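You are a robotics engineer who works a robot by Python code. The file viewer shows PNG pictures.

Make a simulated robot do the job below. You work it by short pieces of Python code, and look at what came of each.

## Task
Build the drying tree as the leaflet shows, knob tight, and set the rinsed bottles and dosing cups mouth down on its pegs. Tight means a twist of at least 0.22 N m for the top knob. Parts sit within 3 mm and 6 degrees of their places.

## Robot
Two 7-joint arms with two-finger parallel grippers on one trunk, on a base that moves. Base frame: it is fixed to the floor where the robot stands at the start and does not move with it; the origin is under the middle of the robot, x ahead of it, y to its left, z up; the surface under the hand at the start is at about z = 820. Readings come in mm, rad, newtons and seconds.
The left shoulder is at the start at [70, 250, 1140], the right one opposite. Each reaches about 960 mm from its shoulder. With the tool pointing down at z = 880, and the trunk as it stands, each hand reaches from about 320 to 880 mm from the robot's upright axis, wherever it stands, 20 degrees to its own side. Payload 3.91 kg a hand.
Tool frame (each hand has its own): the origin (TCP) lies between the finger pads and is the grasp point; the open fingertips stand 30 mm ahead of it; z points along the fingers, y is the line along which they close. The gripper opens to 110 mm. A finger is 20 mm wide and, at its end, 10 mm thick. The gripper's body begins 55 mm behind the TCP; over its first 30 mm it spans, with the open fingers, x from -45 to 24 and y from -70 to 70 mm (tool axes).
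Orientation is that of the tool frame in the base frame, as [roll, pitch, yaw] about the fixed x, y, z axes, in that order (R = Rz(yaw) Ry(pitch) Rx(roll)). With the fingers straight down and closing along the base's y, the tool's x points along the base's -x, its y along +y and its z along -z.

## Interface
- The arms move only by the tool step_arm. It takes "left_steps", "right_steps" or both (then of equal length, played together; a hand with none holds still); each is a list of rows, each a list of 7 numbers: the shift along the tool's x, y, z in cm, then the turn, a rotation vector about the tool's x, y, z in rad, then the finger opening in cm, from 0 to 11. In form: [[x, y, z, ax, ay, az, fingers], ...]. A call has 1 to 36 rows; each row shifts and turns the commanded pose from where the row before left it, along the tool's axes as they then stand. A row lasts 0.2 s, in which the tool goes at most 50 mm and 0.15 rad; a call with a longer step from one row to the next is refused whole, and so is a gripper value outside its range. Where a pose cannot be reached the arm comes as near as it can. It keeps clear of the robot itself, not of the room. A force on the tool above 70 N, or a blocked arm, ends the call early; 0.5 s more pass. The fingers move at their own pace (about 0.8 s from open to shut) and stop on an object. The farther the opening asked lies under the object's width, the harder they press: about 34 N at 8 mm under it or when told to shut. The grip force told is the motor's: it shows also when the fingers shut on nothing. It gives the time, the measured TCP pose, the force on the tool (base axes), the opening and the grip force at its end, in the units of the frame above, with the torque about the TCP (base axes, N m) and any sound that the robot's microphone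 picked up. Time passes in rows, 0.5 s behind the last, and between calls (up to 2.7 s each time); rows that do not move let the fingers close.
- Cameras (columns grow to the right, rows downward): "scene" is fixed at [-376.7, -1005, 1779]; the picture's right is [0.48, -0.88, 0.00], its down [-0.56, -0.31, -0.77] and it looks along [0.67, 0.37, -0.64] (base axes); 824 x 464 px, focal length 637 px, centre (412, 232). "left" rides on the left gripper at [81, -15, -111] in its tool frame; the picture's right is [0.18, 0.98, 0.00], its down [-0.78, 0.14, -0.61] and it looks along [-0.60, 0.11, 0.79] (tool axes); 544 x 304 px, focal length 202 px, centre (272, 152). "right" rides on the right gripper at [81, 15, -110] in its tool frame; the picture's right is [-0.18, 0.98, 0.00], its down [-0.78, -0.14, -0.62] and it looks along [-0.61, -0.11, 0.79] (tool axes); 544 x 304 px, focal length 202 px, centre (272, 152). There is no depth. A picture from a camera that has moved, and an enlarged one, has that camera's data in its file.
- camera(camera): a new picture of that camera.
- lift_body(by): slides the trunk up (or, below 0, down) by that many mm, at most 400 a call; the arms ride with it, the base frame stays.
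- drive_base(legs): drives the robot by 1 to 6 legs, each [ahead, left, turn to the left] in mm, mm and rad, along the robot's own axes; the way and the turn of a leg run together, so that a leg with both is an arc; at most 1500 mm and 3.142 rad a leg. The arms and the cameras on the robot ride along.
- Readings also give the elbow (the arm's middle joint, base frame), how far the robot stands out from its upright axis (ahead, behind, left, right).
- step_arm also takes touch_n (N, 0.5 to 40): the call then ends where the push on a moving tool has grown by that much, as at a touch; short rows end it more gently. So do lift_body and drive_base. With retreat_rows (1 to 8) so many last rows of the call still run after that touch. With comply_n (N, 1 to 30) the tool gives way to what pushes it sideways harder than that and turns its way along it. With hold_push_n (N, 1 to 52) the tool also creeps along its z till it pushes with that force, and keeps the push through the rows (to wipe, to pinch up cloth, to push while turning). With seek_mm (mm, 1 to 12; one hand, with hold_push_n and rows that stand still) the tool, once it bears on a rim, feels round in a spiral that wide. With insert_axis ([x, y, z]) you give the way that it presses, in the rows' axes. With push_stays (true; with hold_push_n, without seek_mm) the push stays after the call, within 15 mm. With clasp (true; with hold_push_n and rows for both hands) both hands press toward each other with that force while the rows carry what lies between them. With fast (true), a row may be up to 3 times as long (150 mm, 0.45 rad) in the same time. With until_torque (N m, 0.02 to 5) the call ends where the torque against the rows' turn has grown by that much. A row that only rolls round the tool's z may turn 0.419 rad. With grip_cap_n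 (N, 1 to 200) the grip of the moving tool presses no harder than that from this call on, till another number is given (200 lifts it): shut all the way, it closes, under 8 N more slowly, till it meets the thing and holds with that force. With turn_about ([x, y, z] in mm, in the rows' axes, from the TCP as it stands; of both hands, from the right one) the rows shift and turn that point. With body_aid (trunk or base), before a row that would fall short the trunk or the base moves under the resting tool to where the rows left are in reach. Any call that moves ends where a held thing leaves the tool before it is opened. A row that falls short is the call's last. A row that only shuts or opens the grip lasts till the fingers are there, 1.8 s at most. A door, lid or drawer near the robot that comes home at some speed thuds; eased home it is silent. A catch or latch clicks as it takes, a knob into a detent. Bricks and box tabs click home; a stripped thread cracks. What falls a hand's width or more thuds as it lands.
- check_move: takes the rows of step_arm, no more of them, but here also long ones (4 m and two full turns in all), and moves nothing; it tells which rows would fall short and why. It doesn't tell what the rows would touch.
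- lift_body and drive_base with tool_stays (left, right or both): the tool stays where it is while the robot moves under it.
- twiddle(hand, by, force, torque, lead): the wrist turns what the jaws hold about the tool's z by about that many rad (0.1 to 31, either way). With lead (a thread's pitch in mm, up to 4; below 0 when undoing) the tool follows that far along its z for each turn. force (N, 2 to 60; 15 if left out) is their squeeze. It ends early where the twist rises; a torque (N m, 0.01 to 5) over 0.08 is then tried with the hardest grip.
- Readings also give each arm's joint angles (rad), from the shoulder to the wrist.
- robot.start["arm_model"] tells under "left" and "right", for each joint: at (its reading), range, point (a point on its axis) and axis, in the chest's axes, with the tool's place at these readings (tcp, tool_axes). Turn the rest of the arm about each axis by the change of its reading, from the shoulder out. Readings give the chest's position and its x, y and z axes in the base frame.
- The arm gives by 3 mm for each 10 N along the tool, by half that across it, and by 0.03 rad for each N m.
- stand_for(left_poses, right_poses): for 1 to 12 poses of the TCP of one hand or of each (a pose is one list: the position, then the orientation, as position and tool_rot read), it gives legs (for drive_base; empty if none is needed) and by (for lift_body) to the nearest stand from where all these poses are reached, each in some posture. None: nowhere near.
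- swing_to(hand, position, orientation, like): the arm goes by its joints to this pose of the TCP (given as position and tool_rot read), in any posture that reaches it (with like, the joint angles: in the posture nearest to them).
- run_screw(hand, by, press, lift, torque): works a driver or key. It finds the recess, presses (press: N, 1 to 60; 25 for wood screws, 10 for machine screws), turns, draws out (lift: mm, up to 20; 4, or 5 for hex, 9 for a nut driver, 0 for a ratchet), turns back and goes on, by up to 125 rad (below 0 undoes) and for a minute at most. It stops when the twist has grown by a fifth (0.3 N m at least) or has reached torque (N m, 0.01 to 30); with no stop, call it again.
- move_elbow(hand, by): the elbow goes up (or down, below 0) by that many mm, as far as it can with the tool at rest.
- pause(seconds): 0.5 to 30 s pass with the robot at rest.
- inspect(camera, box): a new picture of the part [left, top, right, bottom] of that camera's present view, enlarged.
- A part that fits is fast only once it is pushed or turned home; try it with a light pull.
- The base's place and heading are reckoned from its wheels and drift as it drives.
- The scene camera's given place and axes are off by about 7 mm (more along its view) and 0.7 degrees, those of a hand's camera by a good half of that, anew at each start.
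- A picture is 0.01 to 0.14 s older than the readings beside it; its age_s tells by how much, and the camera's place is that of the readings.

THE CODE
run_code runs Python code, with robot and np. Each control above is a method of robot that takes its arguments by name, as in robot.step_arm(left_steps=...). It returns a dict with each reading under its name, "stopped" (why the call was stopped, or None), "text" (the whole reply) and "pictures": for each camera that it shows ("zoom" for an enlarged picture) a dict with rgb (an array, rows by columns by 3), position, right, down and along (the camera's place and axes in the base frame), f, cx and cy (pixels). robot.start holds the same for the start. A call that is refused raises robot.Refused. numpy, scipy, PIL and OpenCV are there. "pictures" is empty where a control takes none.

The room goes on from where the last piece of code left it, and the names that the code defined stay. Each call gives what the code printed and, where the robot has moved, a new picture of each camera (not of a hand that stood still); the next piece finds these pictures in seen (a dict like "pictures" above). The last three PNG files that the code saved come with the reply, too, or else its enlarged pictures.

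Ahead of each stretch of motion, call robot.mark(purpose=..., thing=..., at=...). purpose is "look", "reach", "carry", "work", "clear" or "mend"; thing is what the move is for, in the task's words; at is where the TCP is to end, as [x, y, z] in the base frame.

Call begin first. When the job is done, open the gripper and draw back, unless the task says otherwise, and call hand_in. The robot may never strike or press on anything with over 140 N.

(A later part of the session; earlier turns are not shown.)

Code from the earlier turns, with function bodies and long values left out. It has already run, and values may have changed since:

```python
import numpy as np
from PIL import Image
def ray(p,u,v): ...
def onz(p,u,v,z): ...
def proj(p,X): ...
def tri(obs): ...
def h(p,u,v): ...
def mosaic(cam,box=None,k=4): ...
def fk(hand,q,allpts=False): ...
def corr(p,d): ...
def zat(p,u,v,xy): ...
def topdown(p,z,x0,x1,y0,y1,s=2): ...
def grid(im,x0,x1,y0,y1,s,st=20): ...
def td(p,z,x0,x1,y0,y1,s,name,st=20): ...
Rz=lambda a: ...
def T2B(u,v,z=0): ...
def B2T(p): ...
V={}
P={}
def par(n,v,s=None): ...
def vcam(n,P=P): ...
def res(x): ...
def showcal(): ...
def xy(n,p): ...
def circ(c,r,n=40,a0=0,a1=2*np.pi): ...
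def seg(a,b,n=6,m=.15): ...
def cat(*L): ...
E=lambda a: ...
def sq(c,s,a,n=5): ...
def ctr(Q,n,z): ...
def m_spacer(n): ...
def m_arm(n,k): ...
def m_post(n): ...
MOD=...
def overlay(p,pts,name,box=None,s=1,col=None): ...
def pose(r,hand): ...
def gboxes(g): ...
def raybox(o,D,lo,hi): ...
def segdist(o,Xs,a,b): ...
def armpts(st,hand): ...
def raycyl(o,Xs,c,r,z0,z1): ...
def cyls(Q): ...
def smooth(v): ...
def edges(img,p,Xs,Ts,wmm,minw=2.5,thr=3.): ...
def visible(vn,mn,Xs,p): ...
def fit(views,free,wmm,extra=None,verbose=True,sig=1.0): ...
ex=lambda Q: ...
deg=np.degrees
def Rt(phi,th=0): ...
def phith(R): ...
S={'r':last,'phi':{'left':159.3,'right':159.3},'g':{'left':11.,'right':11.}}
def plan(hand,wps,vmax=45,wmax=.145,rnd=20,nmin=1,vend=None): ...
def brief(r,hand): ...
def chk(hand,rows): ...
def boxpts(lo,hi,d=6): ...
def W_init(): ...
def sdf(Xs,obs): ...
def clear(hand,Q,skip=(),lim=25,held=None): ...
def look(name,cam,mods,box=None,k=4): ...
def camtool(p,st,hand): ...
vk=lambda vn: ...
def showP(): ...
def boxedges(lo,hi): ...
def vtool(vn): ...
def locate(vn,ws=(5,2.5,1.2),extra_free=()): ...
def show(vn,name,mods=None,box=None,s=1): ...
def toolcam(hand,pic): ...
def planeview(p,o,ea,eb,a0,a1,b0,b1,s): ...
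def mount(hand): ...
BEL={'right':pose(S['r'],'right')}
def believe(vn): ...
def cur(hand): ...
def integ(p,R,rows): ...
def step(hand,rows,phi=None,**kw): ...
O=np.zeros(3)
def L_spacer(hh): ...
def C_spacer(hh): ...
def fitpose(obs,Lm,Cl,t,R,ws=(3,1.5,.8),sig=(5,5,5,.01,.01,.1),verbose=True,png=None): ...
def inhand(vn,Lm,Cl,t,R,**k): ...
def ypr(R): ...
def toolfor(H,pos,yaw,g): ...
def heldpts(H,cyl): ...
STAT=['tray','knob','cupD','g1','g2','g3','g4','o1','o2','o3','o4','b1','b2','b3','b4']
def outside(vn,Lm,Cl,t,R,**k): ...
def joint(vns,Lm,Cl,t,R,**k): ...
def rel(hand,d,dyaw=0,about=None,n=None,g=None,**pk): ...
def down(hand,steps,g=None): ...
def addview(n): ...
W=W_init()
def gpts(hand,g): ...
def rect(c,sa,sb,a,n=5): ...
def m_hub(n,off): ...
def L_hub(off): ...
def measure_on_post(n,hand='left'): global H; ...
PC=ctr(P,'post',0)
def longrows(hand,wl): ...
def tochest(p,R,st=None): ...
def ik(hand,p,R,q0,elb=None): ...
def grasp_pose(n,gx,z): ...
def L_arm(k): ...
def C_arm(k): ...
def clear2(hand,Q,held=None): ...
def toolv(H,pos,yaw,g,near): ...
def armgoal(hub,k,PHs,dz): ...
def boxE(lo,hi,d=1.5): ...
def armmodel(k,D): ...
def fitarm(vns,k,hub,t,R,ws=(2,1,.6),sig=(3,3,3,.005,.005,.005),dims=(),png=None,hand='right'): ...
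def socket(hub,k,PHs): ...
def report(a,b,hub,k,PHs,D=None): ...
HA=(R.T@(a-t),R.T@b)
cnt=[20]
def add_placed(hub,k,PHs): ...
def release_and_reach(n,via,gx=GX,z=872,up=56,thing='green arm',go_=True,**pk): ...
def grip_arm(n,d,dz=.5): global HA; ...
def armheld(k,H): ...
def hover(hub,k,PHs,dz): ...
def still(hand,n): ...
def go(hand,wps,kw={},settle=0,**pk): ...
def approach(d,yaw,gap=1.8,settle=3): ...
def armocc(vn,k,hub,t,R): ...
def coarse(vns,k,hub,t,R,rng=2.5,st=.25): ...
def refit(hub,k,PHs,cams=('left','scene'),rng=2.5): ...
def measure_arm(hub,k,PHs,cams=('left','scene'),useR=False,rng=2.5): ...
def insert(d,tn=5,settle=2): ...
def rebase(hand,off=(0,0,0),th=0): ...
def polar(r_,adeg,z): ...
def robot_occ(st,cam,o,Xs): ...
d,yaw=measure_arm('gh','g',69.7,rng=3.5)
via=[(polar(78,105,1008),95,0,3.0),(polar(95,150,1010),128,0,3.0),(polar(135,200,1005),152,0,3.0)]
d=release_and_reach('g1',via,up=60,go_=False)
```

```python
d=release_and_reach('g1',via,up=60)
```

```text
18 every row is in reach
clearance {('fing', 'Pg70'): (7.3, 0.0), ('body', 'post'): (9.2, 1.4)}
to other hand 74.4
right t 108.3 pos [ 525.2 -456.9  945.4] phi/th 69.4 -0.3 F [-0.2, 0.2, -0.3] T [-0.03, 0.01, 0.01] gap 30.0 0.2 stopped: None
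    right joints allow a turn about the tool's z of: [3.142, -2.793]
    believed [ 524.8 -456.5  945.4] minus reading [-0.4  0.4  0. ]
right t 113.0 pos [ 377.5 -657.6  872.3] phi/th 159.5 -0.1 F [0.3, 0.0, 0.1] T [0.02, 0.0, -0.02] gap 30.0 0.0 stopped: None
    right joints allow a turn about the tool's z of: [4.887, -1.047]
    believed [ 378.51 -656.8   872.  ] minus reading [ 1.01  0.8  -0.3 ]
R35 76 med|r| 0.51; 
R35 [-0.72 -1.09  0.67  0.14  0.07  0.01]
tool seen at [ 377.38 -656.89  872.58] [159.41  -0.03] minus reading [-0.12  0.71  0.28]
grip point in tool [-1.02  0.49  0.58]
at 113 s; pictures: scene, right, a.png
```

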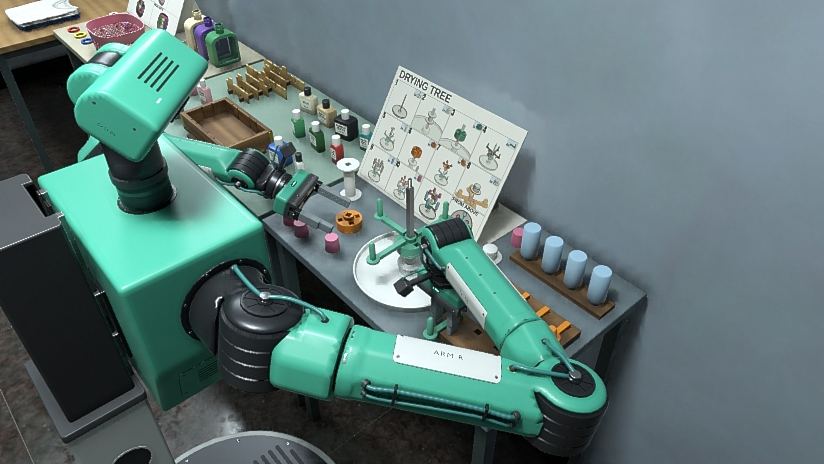

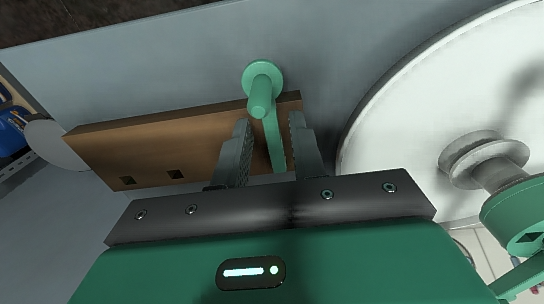

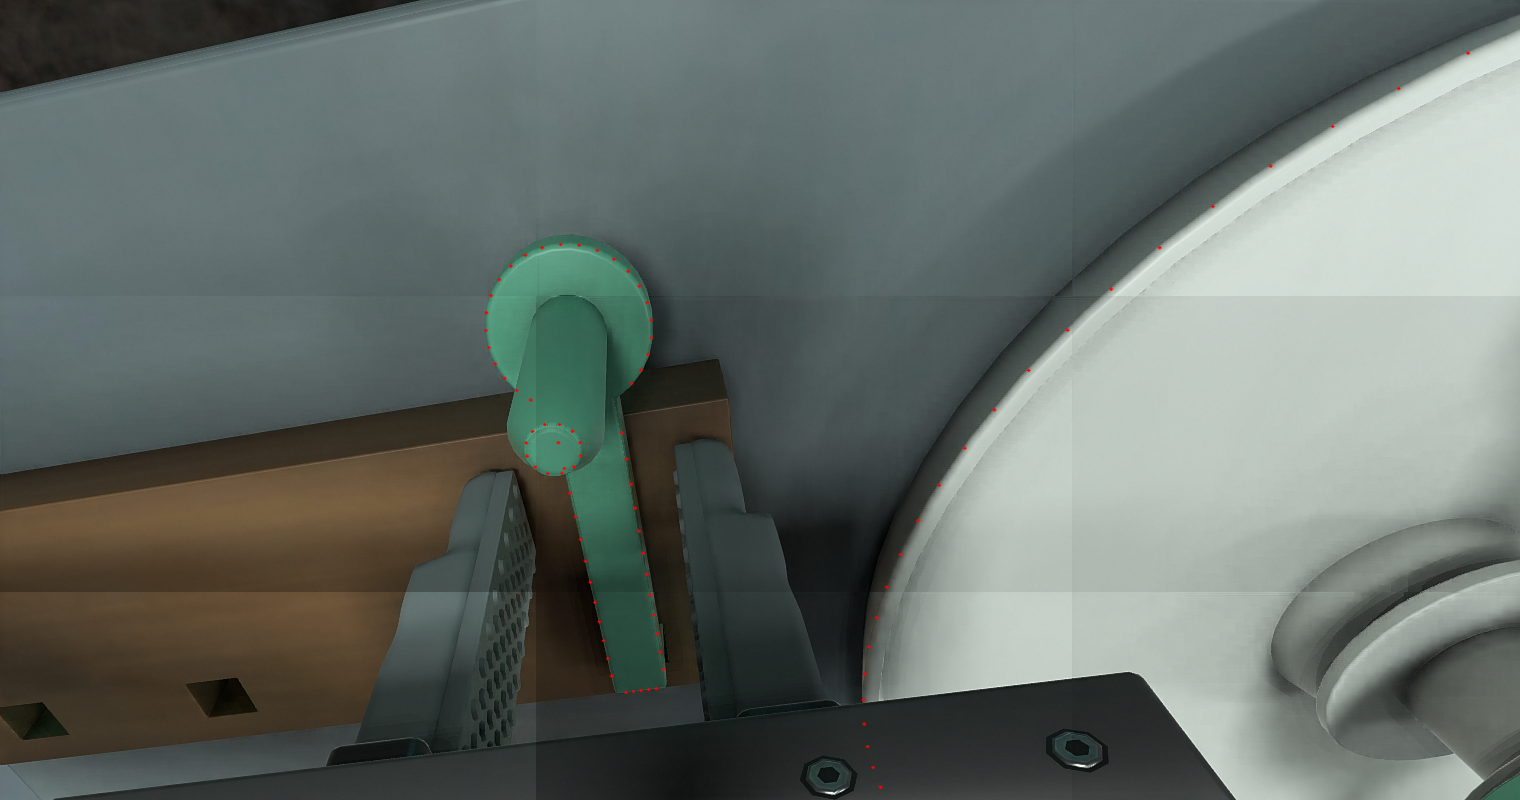

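```python
grip_arm('g1',d,dz=.3)
hov=hover('gh','g',-110.3,14);p0,R0,ph,th=cur('right');print(hov)
wps=[(p0+[0,0,80],ph,0,0),(polar(165,-122,1003),60,0,0),(polar(125,-112,1003),-50,0,0),(hov[0]+T2B(0,-6,24),hov[1]+1,0,0),hov]
rows=plan('right',wps,rnd=10,vmax=40,wmax=.21);print(len(rows),np.abs(np.array(rows)).max(0),chk('right',rows));clear('right',plan.Q,held=armheld('g',HA));clear2('right',plan.Q,armheld('g',HA))
```

```text
right t 113.7 pos [ 380.7 -657.8  871.2] phi/th 159.3 -0.2 F [-1.0, 0.2, 2.9] T [0.0, -0.01, 0.03] gap 10.8 34.4 stopped: None
    right joints allow a turn about the tool's z of: [4.887, -1.047]
    believed [ 378.4  -656.52  871.7 ] minus reading [-2.3   1.28  0.5 ]
R36 18 med|r| 0.28; 
R36 [-0.24  0.24 -0.87  0.   -0.   -0.01]
tool seen at [ 378.95 -656.42  872.23] [159.3   -0.09] minus reading [-1.75  1.38  1.03]
tenon in tool [-41.85  -0.39  25.25]
(array([ 481.7 , -574.99,  975.47]), np.float64(-110.72827723011808), 0, 0)
27 [1.03 0.91 3.52 0.   0.   0.21 0.  ] every row is in reach
clearance {('held', 'table'): (3.4, 0.0), ('held', 'post'): (8.2, 26.9), ('body', 'post'): (10.7, 26.9), ('held', 'hub'): (5.6, 26.9), ('held', 'Pg160'): (16.1, 26.9), ('held', 'Pg-20'): (16.8, 26.9)}
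to other hand 167.8
at 114 s; pictures: scene, right, b.png
```

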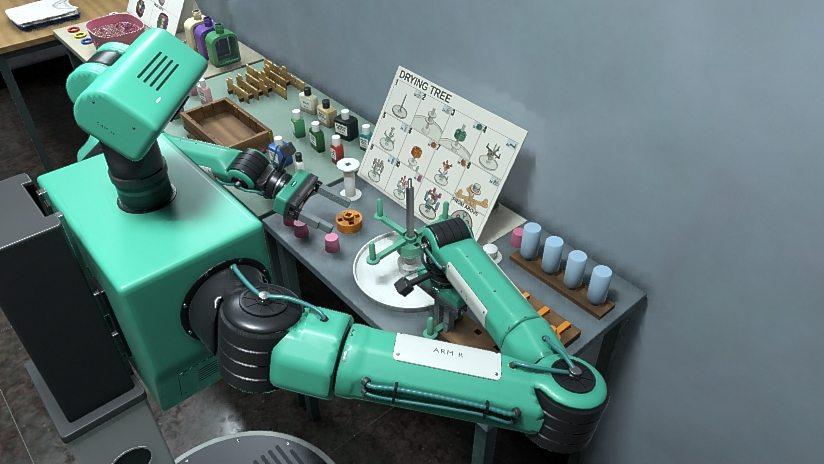

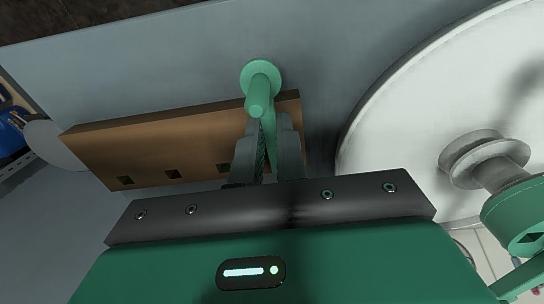

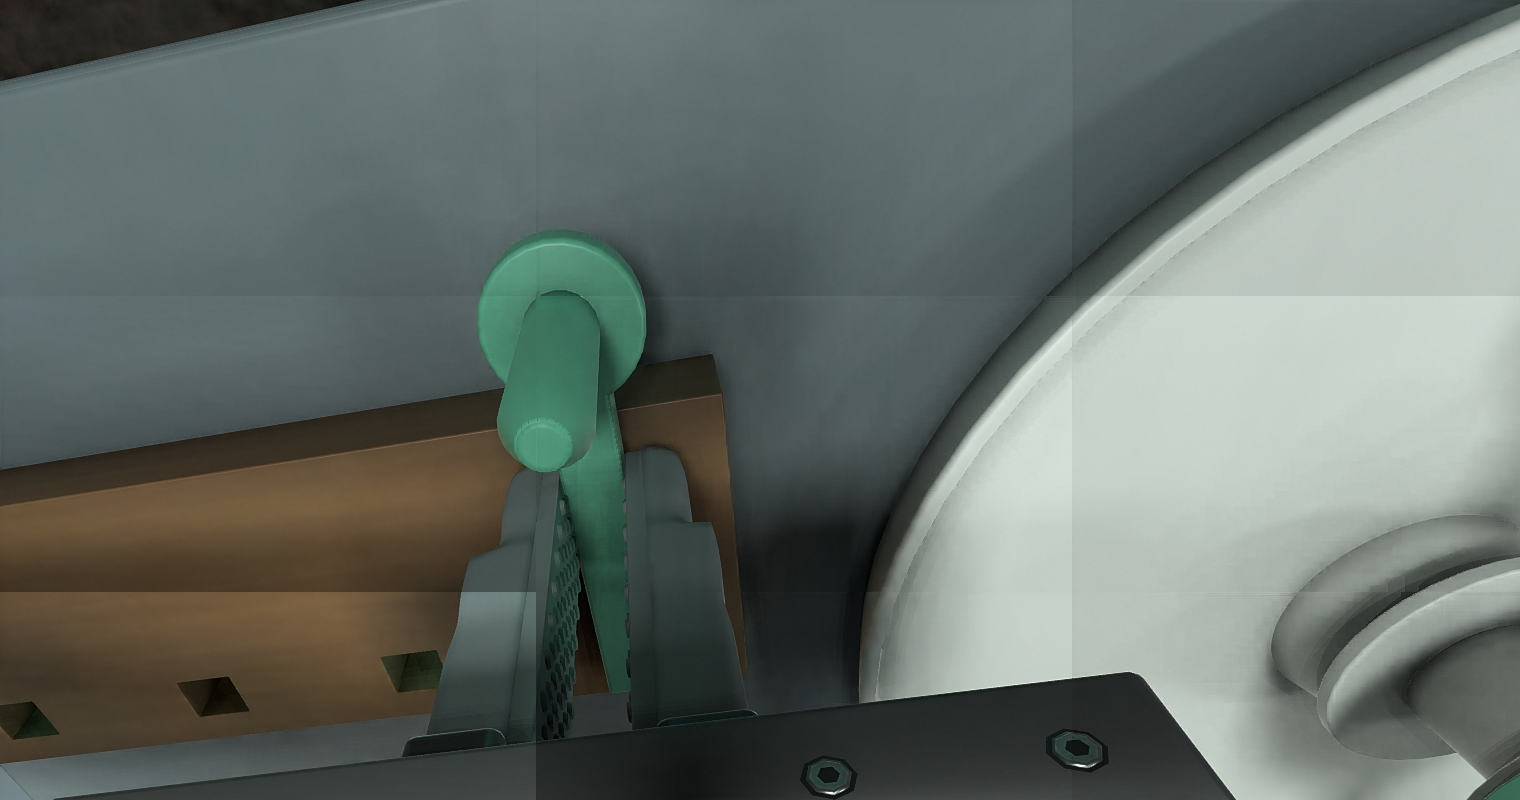

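```python
robot.mark(purpose='carry',thing='green arm',at=list(hov[0]-[0,0,30]))
r=go('right',wps,kw=dict(fast=True),rnd=10,vmax=40,wmax=.21,settle=2);print(r['right_joint angles'],r['right_elbow'])
d,yaw=measure_arm('gh','g',-110.3,useR=True,rng=3)
```

```text
right t 119.8 pos [ 483.6 -574.2  974.4] phi/th -110.8 0.1 F [0.0, -0.2, -0.4] T [0.02, 0.02, -0.02] gap 10.8 34.0 stopped: None
    right joints allow a turn about the tool's z of: [0.0, -5.76]
    believed [ 481.7  -574.99  975.47] minus reading [-1.9  -0.79  1.07]
[1.571, 0.564, -1.494, 1.909, -1.548, 1.642, 2.916] [257.8, -871.3, 1138.7]
R37 109 med|r| 0.23; 
R37 [-2.03 -1.04  1.01 -0.02  0.09 -0.08]
tool seen at [ 482.59 -577.03  974.29] [-110.68    0.09] minus reading [-1.01 -2.83 -0.11]
L37 77 med|r| 0.26; S37 71 med|r| 0.16; 
hub moved [0.01 0.01 0.13]
coarse [ 0.25 -0.5  -0.5 ]
arm fit ['L37', 'S37'] [0.11 0.07 0.02] [-0.01  0.1   0.01] {} [(67, 0.44), (122, 0.52)]
tenon tip - socket [ 0.86 -2.46 12.27] radial 2.01 tangential 1.66 yaw off -0.07 tilt [0.13 0.19]
at 120 s; pictures: scene, right, a.png
```

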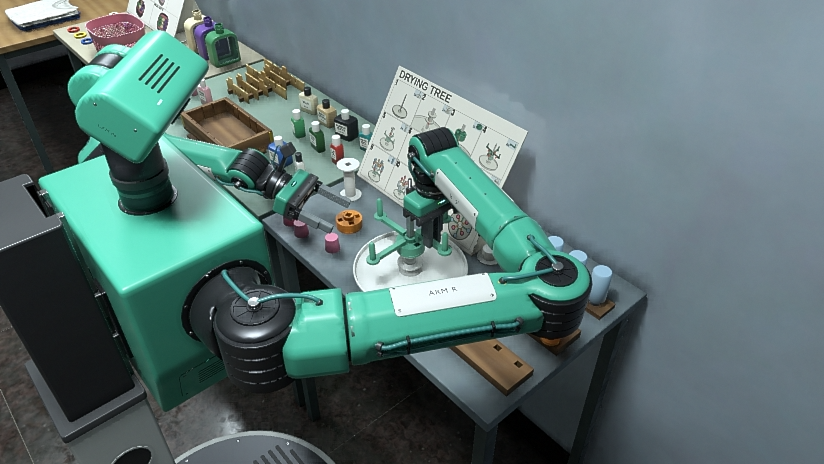

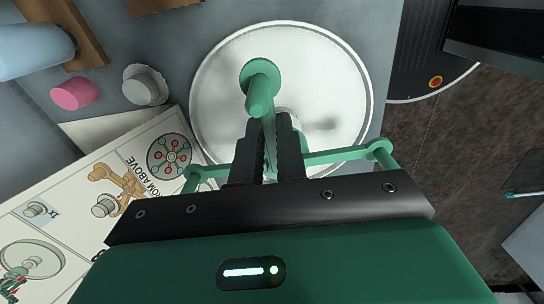

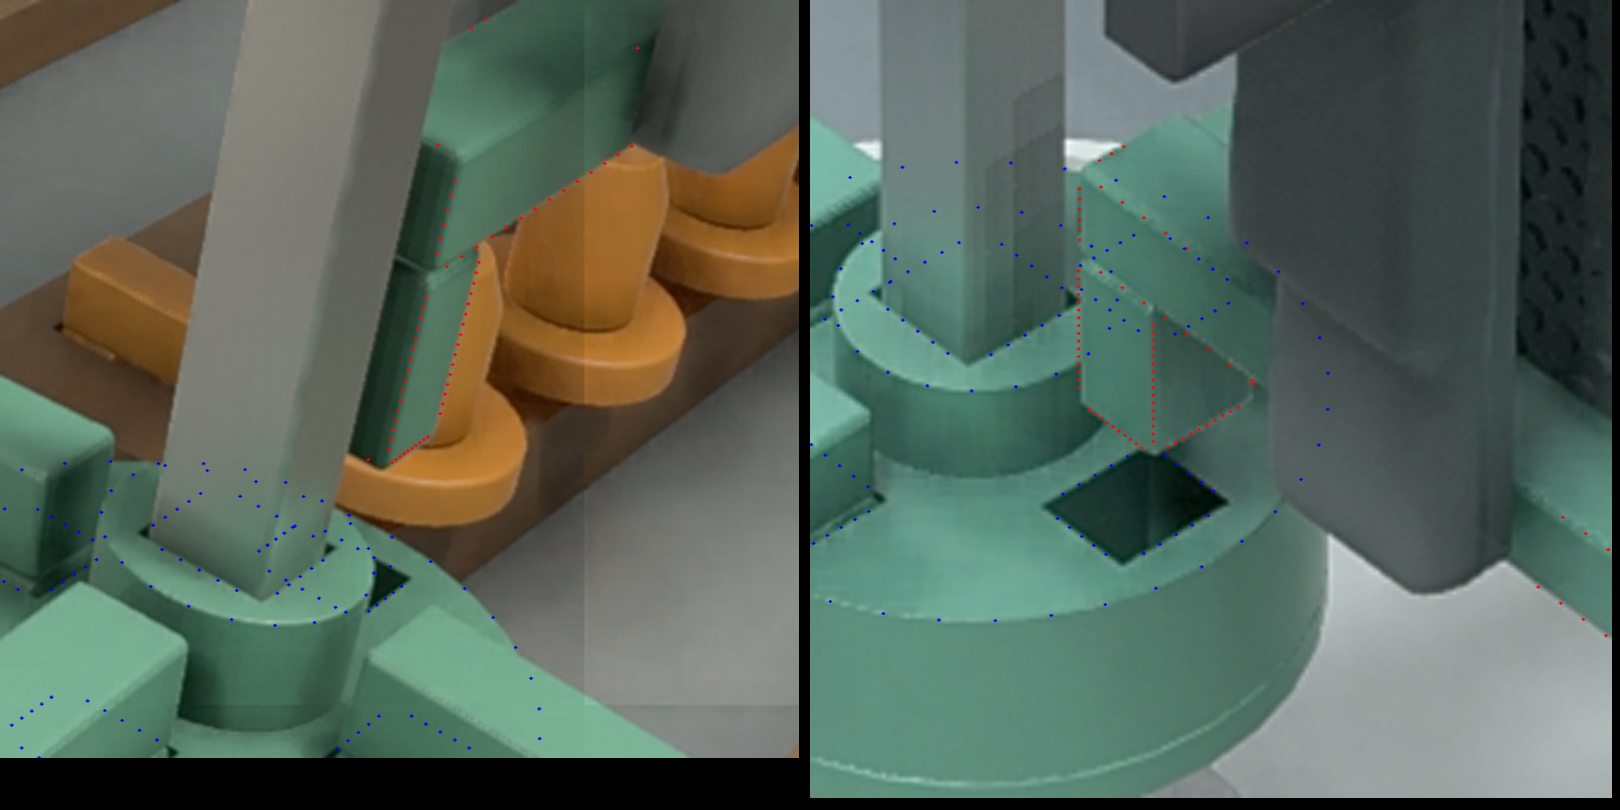

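```python
r=approach(d,yaw,gap=2);d,yaw=measure_arm('gh','g',-110.3)
```

```text
right t 121.3 pos [ 483.3 -573.   965.2] phi/th -110.8 0.1 F [0.5, -0.1, 0.3] T [0.01, -0.02, -0.01] gap 10.8 34.0 stopped: None
    right joints allow a turn about the tool's z of: [0.0, -5.76]
    believed [ 481.95 -574.93  963.54] minus reading [-1.35 -1.93 -1.66]
L38 73 med|r| 0.22; S38 59 med|r| 0.24; 
hub moved [-0.01 -0.01  0.05]
coarse [ 1.  -0.5  1. ]
arm fit ['L38', 'S38'] [ 0.   -0.02  0.08] [-0.05  0.09 -0.06] {} [(73, 0.66), (118, 0.34)]
tenon tip - socket [ 1.03 -0.49  3.08] radial 0.11 tangential 1.14 yaw off -0.19 tilt [0.09 0.19]
at 121 s; pictures: scene, right, a.png
```

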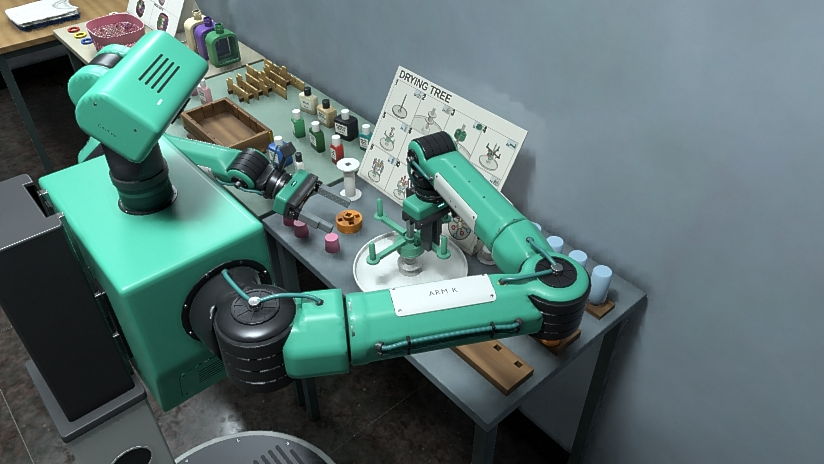

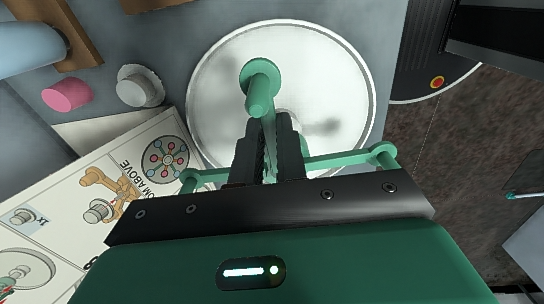

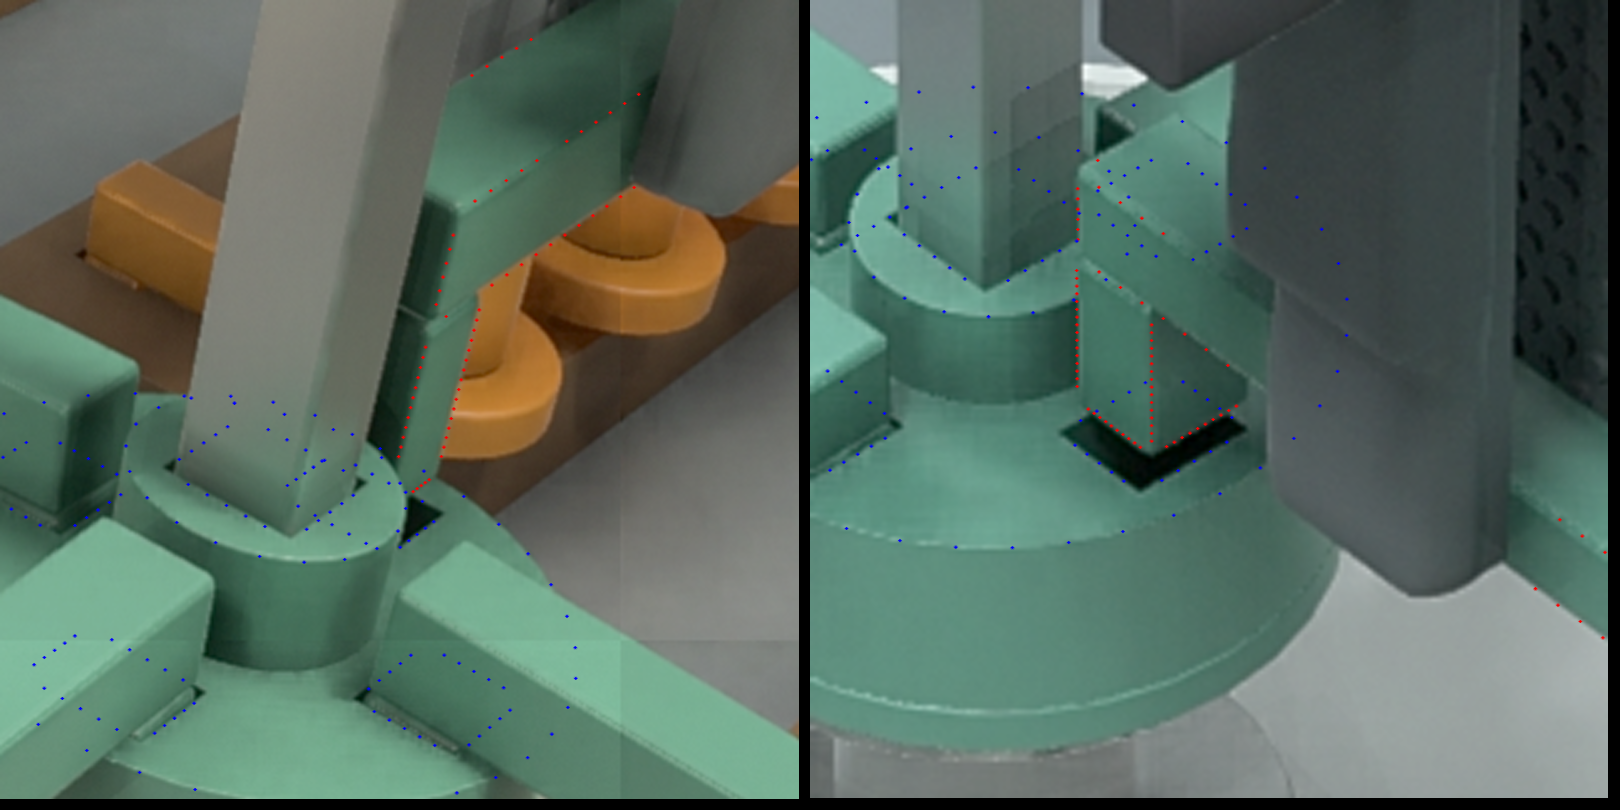

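```python
r=insert(d);d,yaw=measure_arm('gh','g',-110.3,rng=3.5)
```

```text
right t 126.4 pos [ 481.6 -572.4  944.6] phi/th -110.8 0.1 F [0.6, 0.4, -0.4] T [0.02, -0.01, 0.03] gap 10.8 34.0 stopped: stopped in row 23 (right hand): the force on the tool changed by as much as was asked; the commanded pose now lies on the row's line, as far along as the tool got
    right joints allow a turn about the tool's z of: [0.0, -5.934]
    stopped in row 23 (right hand): the force on the tool changed by as much as was asked; the commanded pose now lies on the row's line, as far along as the tool got
    believed [ 481.27 -574.84  944.02] minus reading [-0.33 -2.44 -0.58]
L39 79 med|r| 0.25; S39 46 med|r| 0.31; 
hub moved [-0.29  0.15 -0.27]
coarse [0.  0.  1.5]
arm fit ['L39', 'S39'] [-0.21 -0.19 -0.01] [-0.04  0.02 -0.07] {} [(40, 0.73), (65, 0.39)]
tenon tip - socket [ -0.17  -0.31 -16.03] radial 0.36 tangential -0.05 yaw off 0.08 tilt [0.1  0.12]
at 126 s; pictures: scene, right, a.png
```

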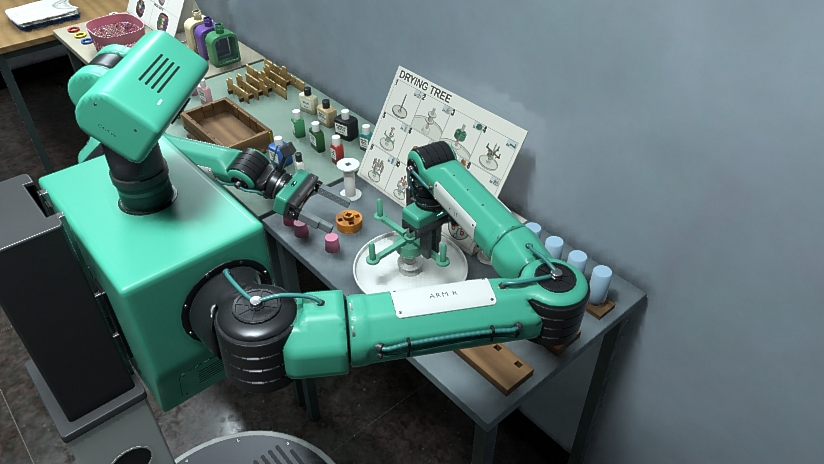

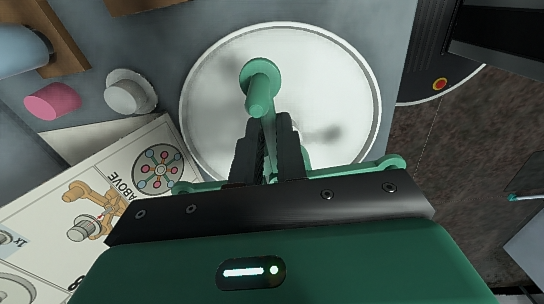

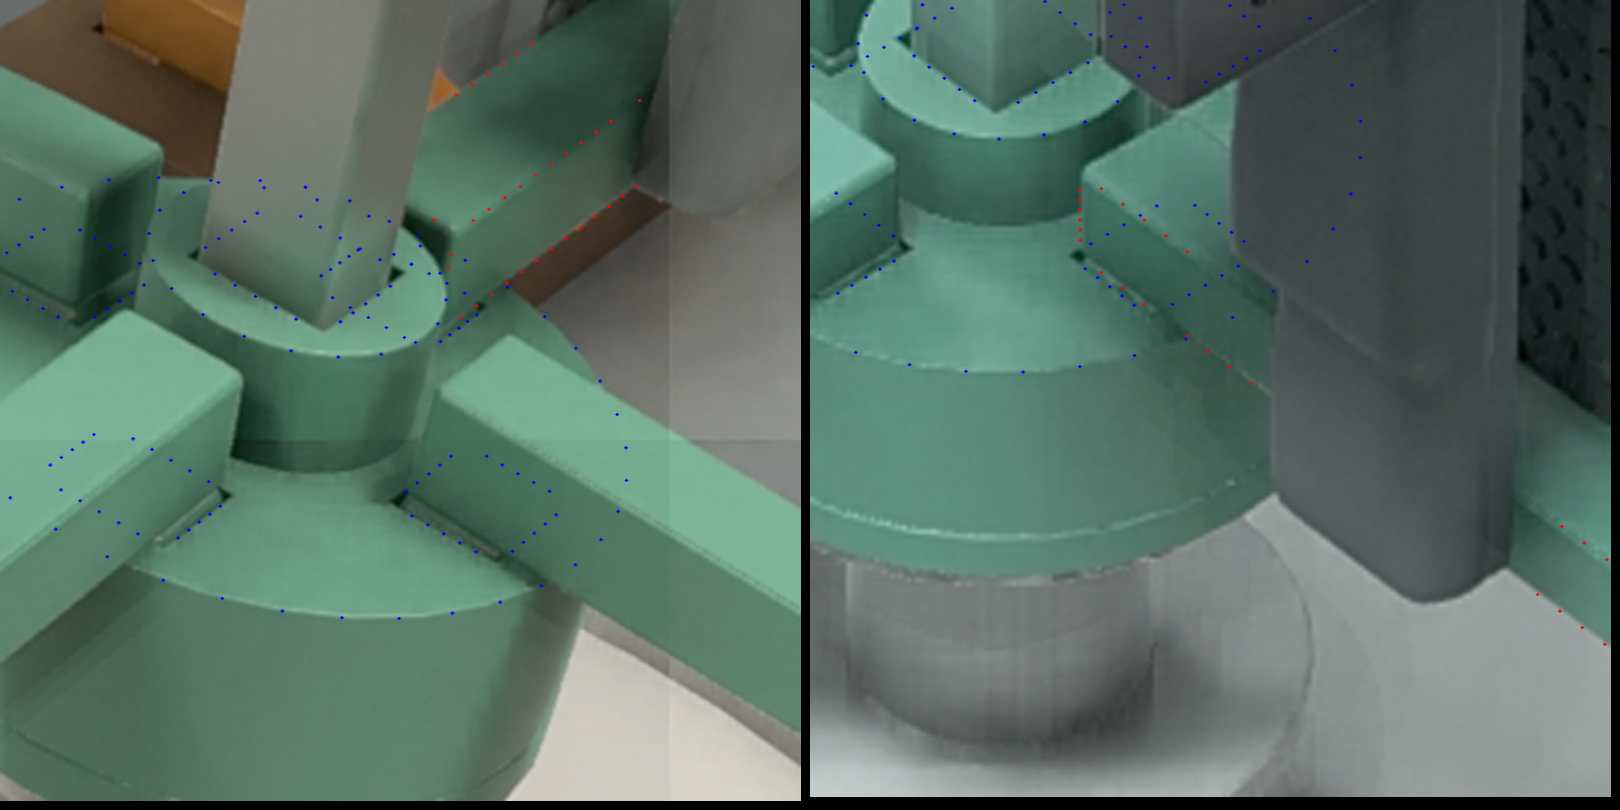

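```python
add_placed('gh','g',-110.3)
rebase('right',(0,0,0));p0,R0,ph,th=cur('right')
GXO=31.;wait=grasp_pose('o4',GXO,872+65)
wps=[(p0+[0,0,60],ph,0,3.0),(polar(125,-110,1008),-60,0,3.0),(polar(230,-105,1000),60,0,3.0),(wait+[0,0,25],150,0,3.0),(wait,159.25,0,3.0)]
S['g']['right']=3.0;rows=plan('right',wps,rnd=10,vmax=42,wmax=.21);print(len(rows),chk('right',rows));clear('right',plan.Q,lim=20)
robot.mark(purpose='clear',thing='green arm',at=list(wait))
step('right',[[0,0,0,0,0,0,3.0]])
r=go('right',wps,kw=dict(fast=True),rnd=10,vmax=42,wmax=.21)
look('L40','left',['tray','gh'],[60,0,500,200]);locate('L40');believe('L40')
lsp=ctr(P,'ls',P['ls.z']-2);PH=335;R=Rt(PH,50);zt=R[:,2];gr=lsp-zt*14
wpsL=[(gr-zt*60+T2B(0,-12,0),PH-6,52,7.8),(gr-zt*30,PH,50,7.8),(gr,PH,50,7.8)]
rows=plan('left',wpsL,rnd=10,vmax=35);print(len(rows),chk('left',rows));clear('left',plan.Q,lim=30)
```

```text
26 every row is in reach
clearance {('fing', 'Pg-110'): (7.7, 0.0), ('body', 'post'): (7.7, 0.0), ('wrist', 'post'): (14.9, 0.0)}
right t 127.0 pos [ 480.4 -572.7  944.5] phi/th -110.8 0.1 F [0.0, -0.1, 0.1] T [0.02, 0.01, 0.02] gap 29.5 0.1 stopped: None
    right joints allow a turn about the tool's z of: [0.0, -5.934]
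    believed [ 481.6 -572.4  944.6] minus reading [1.2 0.3 0.1]
right t 132.7 pos [ 473.8 -861.   936.5] phi/th 159.5 -0.2 F [0.9, 1.7, 0.4] T [-0.07, -0.02, 0.0] gap 29.5 0.1 stopped: None
    right joints allow a turn about the tool's z of: [5.411, -0.524]
    believed [ 475.53 -860.33  937.  ] minus reading [1.73 0.67 0.5 ]
L40 126 med|r| 0.24; 
L40 [-0.76  0.43 -1.46 -0.13 -0.   -0.12]
tool seen at [ 472.4  -332.33  947.08] [-80.21  70.08] minus reading [ 0.5   0.57 -0.02]
10 every row is in reach
clearance {('fing', 'ls'): (10.0, 8.5)}
at 133 s; pictures: scene, right, 783_zoom.png, 784_zoom.png, 785_zoom.png
```

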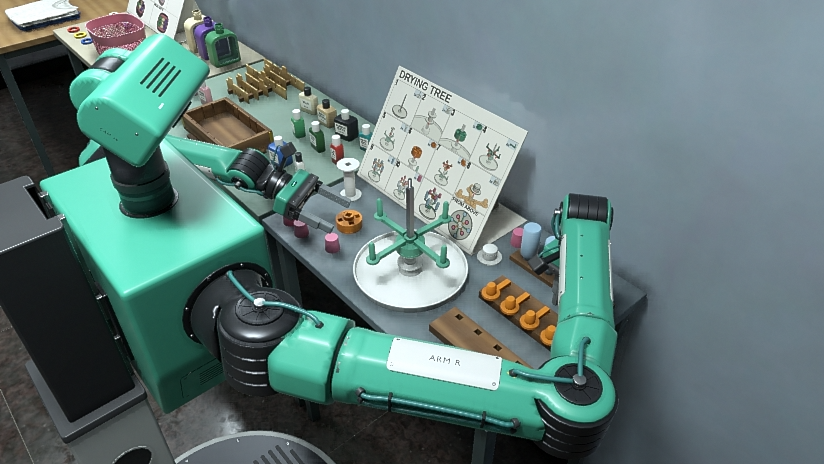

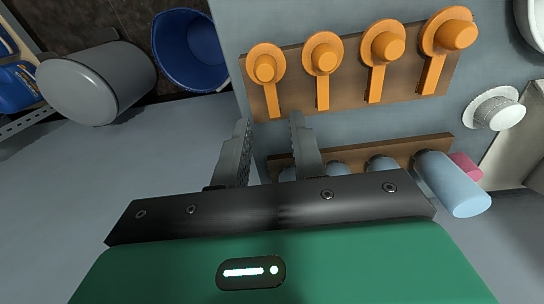

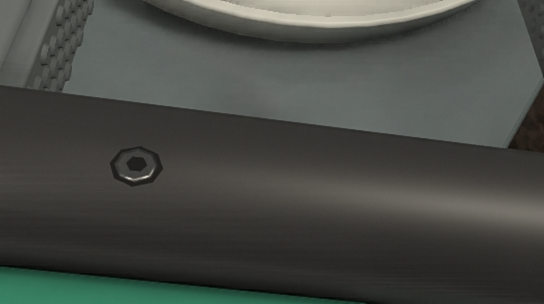

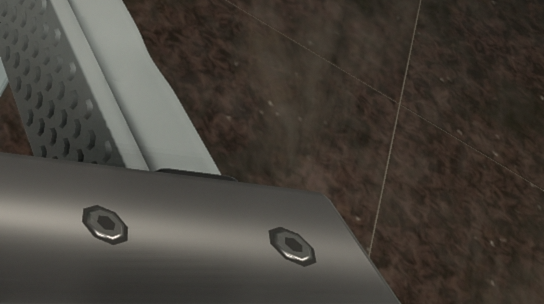

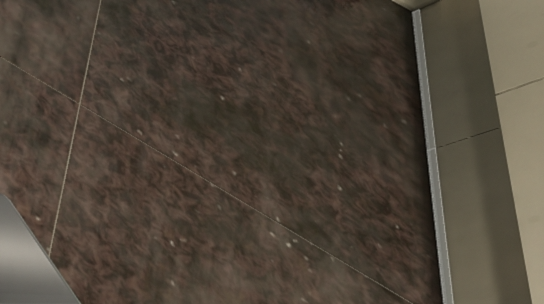

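```python
BEL['left']=(np.array([472.8,-332.8,948.5]),BEL['left'][1])
robot.mark(purpose='reach',thing='long spacer',at=list(gr))
r=go('left',wpsL,rnd=10,vmax=35,settle=1);print(r['left_joint angles'])
MOD['lsb']=lambda Q:circ(ctr(Q,'ls',Q['ls.z']-91),Q['r.fl'],30)
look('L41','left',['ls','oh'],[60,0,500,200]);locate('L41');believe('L41');t,R=BEL['left'];d=R.T@(lsp-t);print('grip point in tool',d);show('L41','a.png',['ls','oh','lsb']);
```

```text
left t 135.1 pos [ 670.5 -245.4  917.1] phi/th -25.1 49.8 F [-0.3, -0.3, 0.0] T [0.0, 0.01, 0.01] gap 78.1 0.0 stopped: None
    left joints allow a turn about the tool's z of: [4.363, -2.793]
    believed [ 671.87 -243.15  918.3 ] minus reading [1.37 2.25 1.2 ]
[0.569, 0.984, -0.689, 2.215, -2.649, 1.248, 0.887]
L41 55 med|r| 0.40; 
L41 [ 0.13 -0.03 -1.38  0.01  0.    0.  ]
tool seen at [ 669.79 -244.1   917.85] [-25.14  49.86] minus reading [-0.71  1.3   0.75]
grip point in tool [ 1.33 -1.77 14.84]
at 135 s; pictures: scene, left, a.png
```

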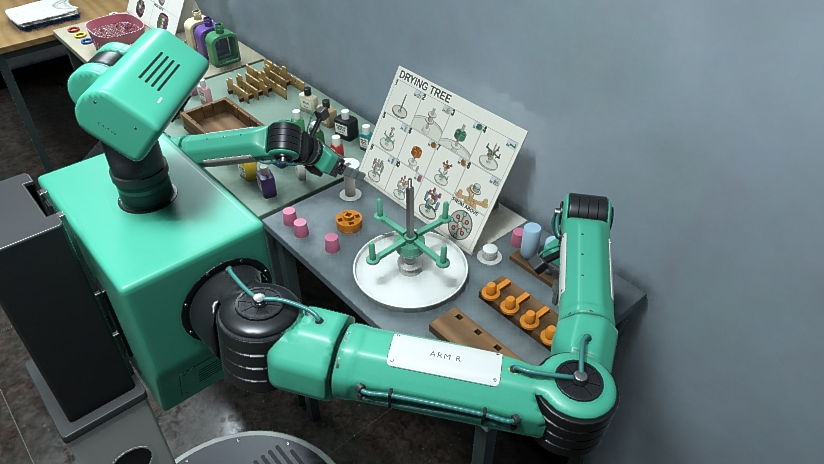

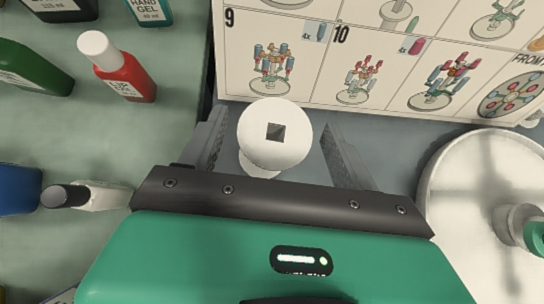

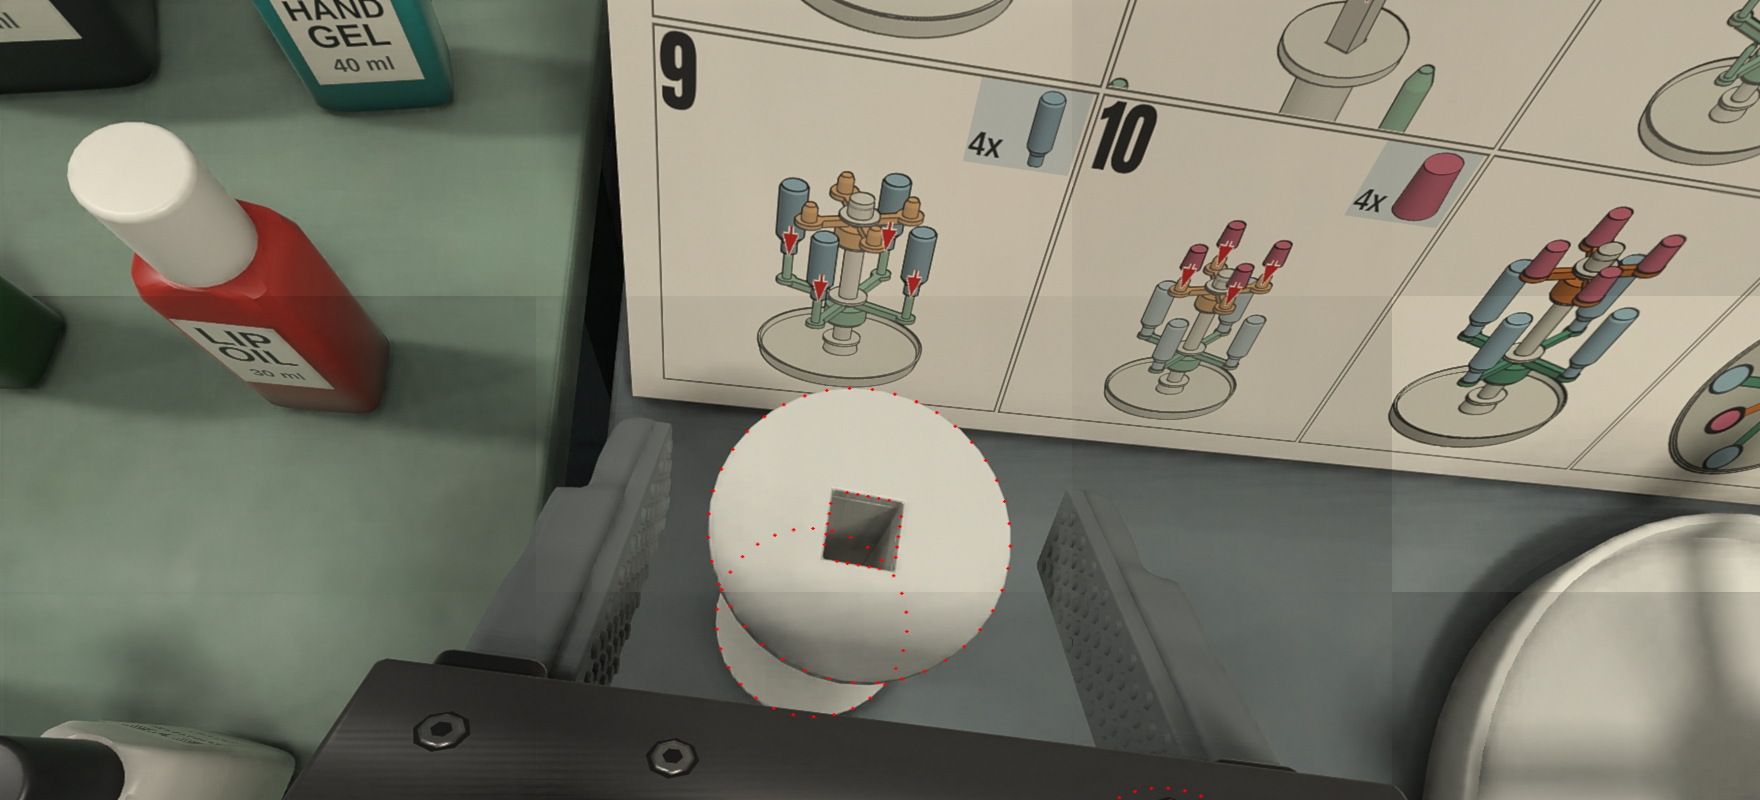

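```python
r=step('left',[[d[0]/10,d[1]/10,.05,0,0,0,7.0],[0,0,0,0,0,0,6.4],[0,0,0,0,0,0,4.9]])
look('L42','left',['tray'],[60,0,500,200]);t,R=BEL['left']
Lm,Cl=L_spacer(95),C_spacer(95)
H=inhand('L42',Lm,Cl,R.T@(ctr(P,'ls',P['ls.z'])-t),R.T@Rz(P['ls.a']),png='a.png');print(H[0],'world',R@H[0]+t,ypr(R@H[1]))
W.pop('ls');MOD.pop('ls');MOD.pop('lsb')
for v in V.values(): v['mods']=[m for m in v['mods'] if m in MOD]
toolfor.near=251
hov=toolfor(H,ctr(P,'post',P['post.zs']+95+7),deg(P['post.a'])-90,4.9);print(hov)
p0,R0,ph,th=cur('left')
wps=[(p0+T2B(-8,0,60),ph,th,4.9),(hov[0]+T2B(12,75,20),hov[1]+20,hov[2],4.9),(hov[0]+[0,0,18],*hov[1:]),hov]
rows=plan('left',wps,rnd=12,vmax=40);print(len(rows),chk('left',rows))
clear('left',plan.Q,held=heldpts(H,[(O,28,-95,0)]))
```

```text
left t 136.6 pos [ 672.9 -243.4  917.3] phi/th -25.1 50.1 F [0.3, 0.0, 0.2] T [0.04, 0.04, 0.04] gap 55.0 20.6 stopped: None
    left joints allow a turn about the tool's z of: [4.363, -2.793]
    believed [ 671.67 -243.02  918.54] minus reading [-1.23  0.38  1.24]
fitpose change [-0.51 -0.05  0.45 -0.07  0.01  0.12] [(94, 0.44)]
[ 1.55  0.03 12.37] world [ 681.11 -247.5   911.76] [ -0.07   0.01 -26.78]
(array([ 507.56, -505.71, 1173.86]), np.float64(251.33245749747647), np.float64(49.87231281156936), 4.9)
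14 every row is in reach
clearance {('held', 'table'): (0.4, 0.0)}
at 137 s; pictures: scene, left, a.png
```

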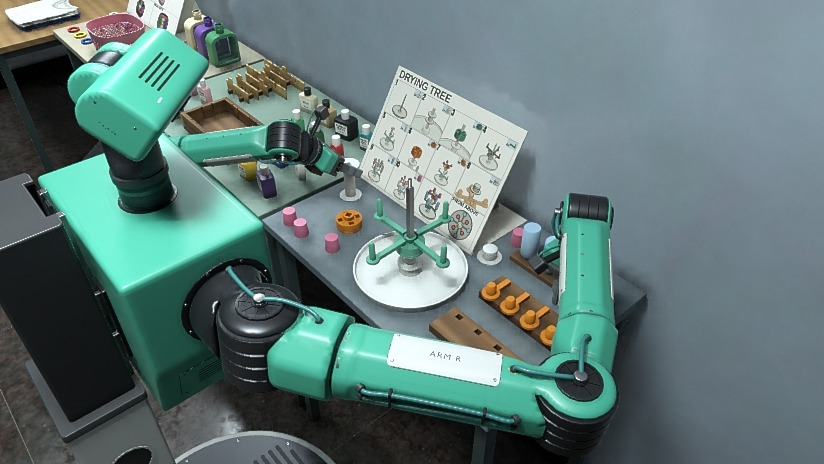

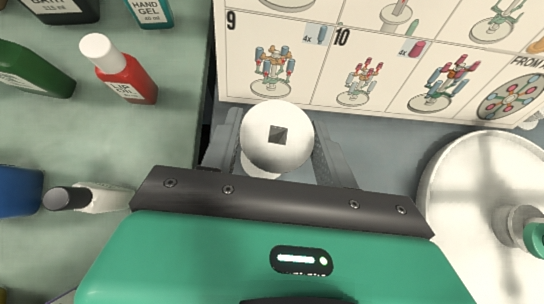

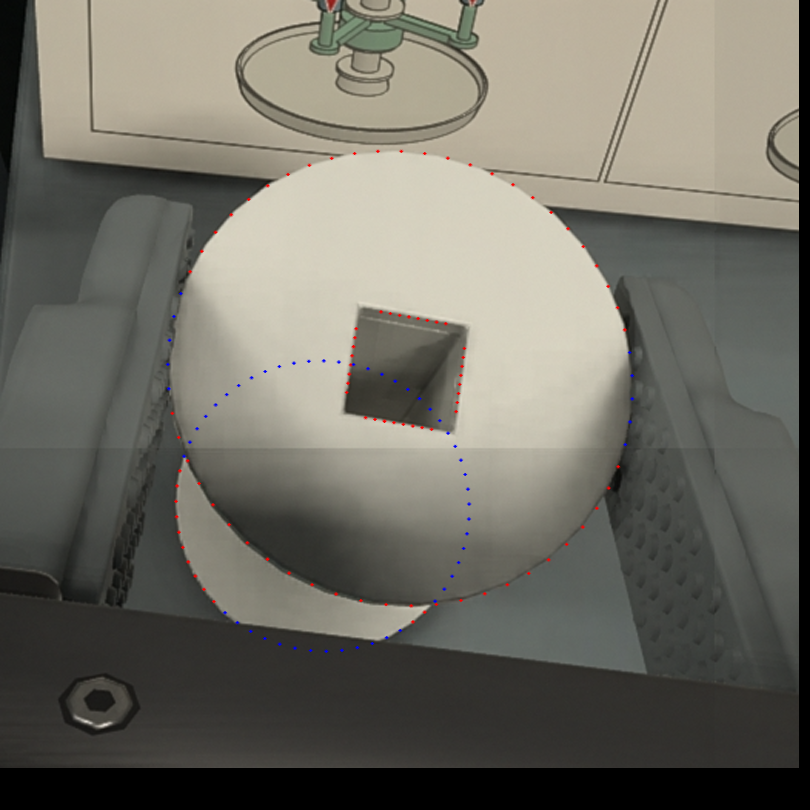

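```python
robot.mark(purpose='carry',thing='long spacer',at=list(hov[0]-[0,0,151]))
r=go('left',wps,rnd=12,vmax=40,settle=2);print(r['left_joint angles'])
def measure_on_post(hh,hand='left',sbox=[350,100,470,290]):
    global H
    cnt[0]+=1;n=cnt[0]
    look('L%d'%n,hand,STAT,[60,0,500,200]);locate('L%d'%n);believe('L%d'%n);t,R=BEL[hand]
    H=inhand('L%d'%n,Lm,Cl,*H);print('in hand',H[0])
    look('S%d'%n,'scene',['post'],sbox,6)
    for vns in(['L%d'%n],['S%d'%n],['L%d'%n,'S%d'%n]):
        a,b=joint(vns,Lm,Cl,R@H[0]+t,R@H[1],sig=(5,5,.05 if vns[0][0]=='S' else 5,.01,.01,.1),verbose=len(vns)>1);bot=a+b@[0,0,-hh]
        print(vns,a,ypr(b),'top off',a[:2]-PC[:2],'bottom off',bot[:2]-PC[:2],'z',round(bot[2],1))
    ims=[]
    for vn in('L%d'%n,'S%d'%n):
        p=vcam(vn);uv=proj(p,Lm[0]@b.T+a);c=(uv.min(0)+uv.max(0))/2;hw=(uv.max(0)-uv.min(0)).max()*.75
        im=overlay(p,[uv,proj(p,MOD['post'](P)[0])],None,[c[0]-hw,c[1]-hw*.85,c[0]+hw,c[1]+hw*1.15],400/hw);pad=np.zeros((810,810,3),np.uint8);im=im[:810,:810];pad[:im.shape[0],:im.shape[1]]=im;ims.append(pad)
    Image.fromarray(np.concatenate(ims,1)).save('a.png')
    return a,b,bot
a,b,bot=measure_on_post(95)
```

```text
left t 140.4 pos [ 506.9 -506.  1174.9] phi/th -108.3 50.2 F [-0.8, 0.4, -0.6] T [-0.02, 0.02, 0.0] gap 55.0 20.7 stopped: None
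    left joints allow a turn about the tool's z of: [2.793, -3.142]
    believed [ 507.56 -505.71 1173.86] minus reading [ 0.66  0.29 -1.04]
[1.269, 0.377, -0.724, 1.89, -1.525, 1.473, -0.134]
L40 395 med|r| 0.13; 
L40 [ 0.52  0.66  0.56 -0.05  0.05  0.06]
tool seen at [ 508.15 -504.36 1174.54] [-108.46   50.15] minus reading [ 1.25  1.64 -0.36]
fitpose change [ 0.4  -0.2  -0.64  0.12  0.24 -0.18] [(94, 0.5)]
in hand [ 1.31  0.24 13.08]
['L40'] [ 504.52 -514.63 1167.14] [   0.48   -0.04 -110.3 ] top off [0.34 0.98] bottom off [1.06 0.64] z 1072.1
['S40'] [ 506.96 -514.03 1167.18] [   0.26   -0.06 -110.44] top off [2.78 1.59] bottom off [3.14 1.34] z 1072.2
fitpose change [-0.33  0.25  1.06  0.19 -0.11 -1.03] [(92, 0.94), (120, 0.41)]
['L40', 'S40'] [ 504.86 -514.4  1168.22] [   0.67   -0.13 -111.31] top off [0.68 1.22] bottom off [1.65 0.62] z 1073.2
at 140 s; pictures: scene, left, a.png
```

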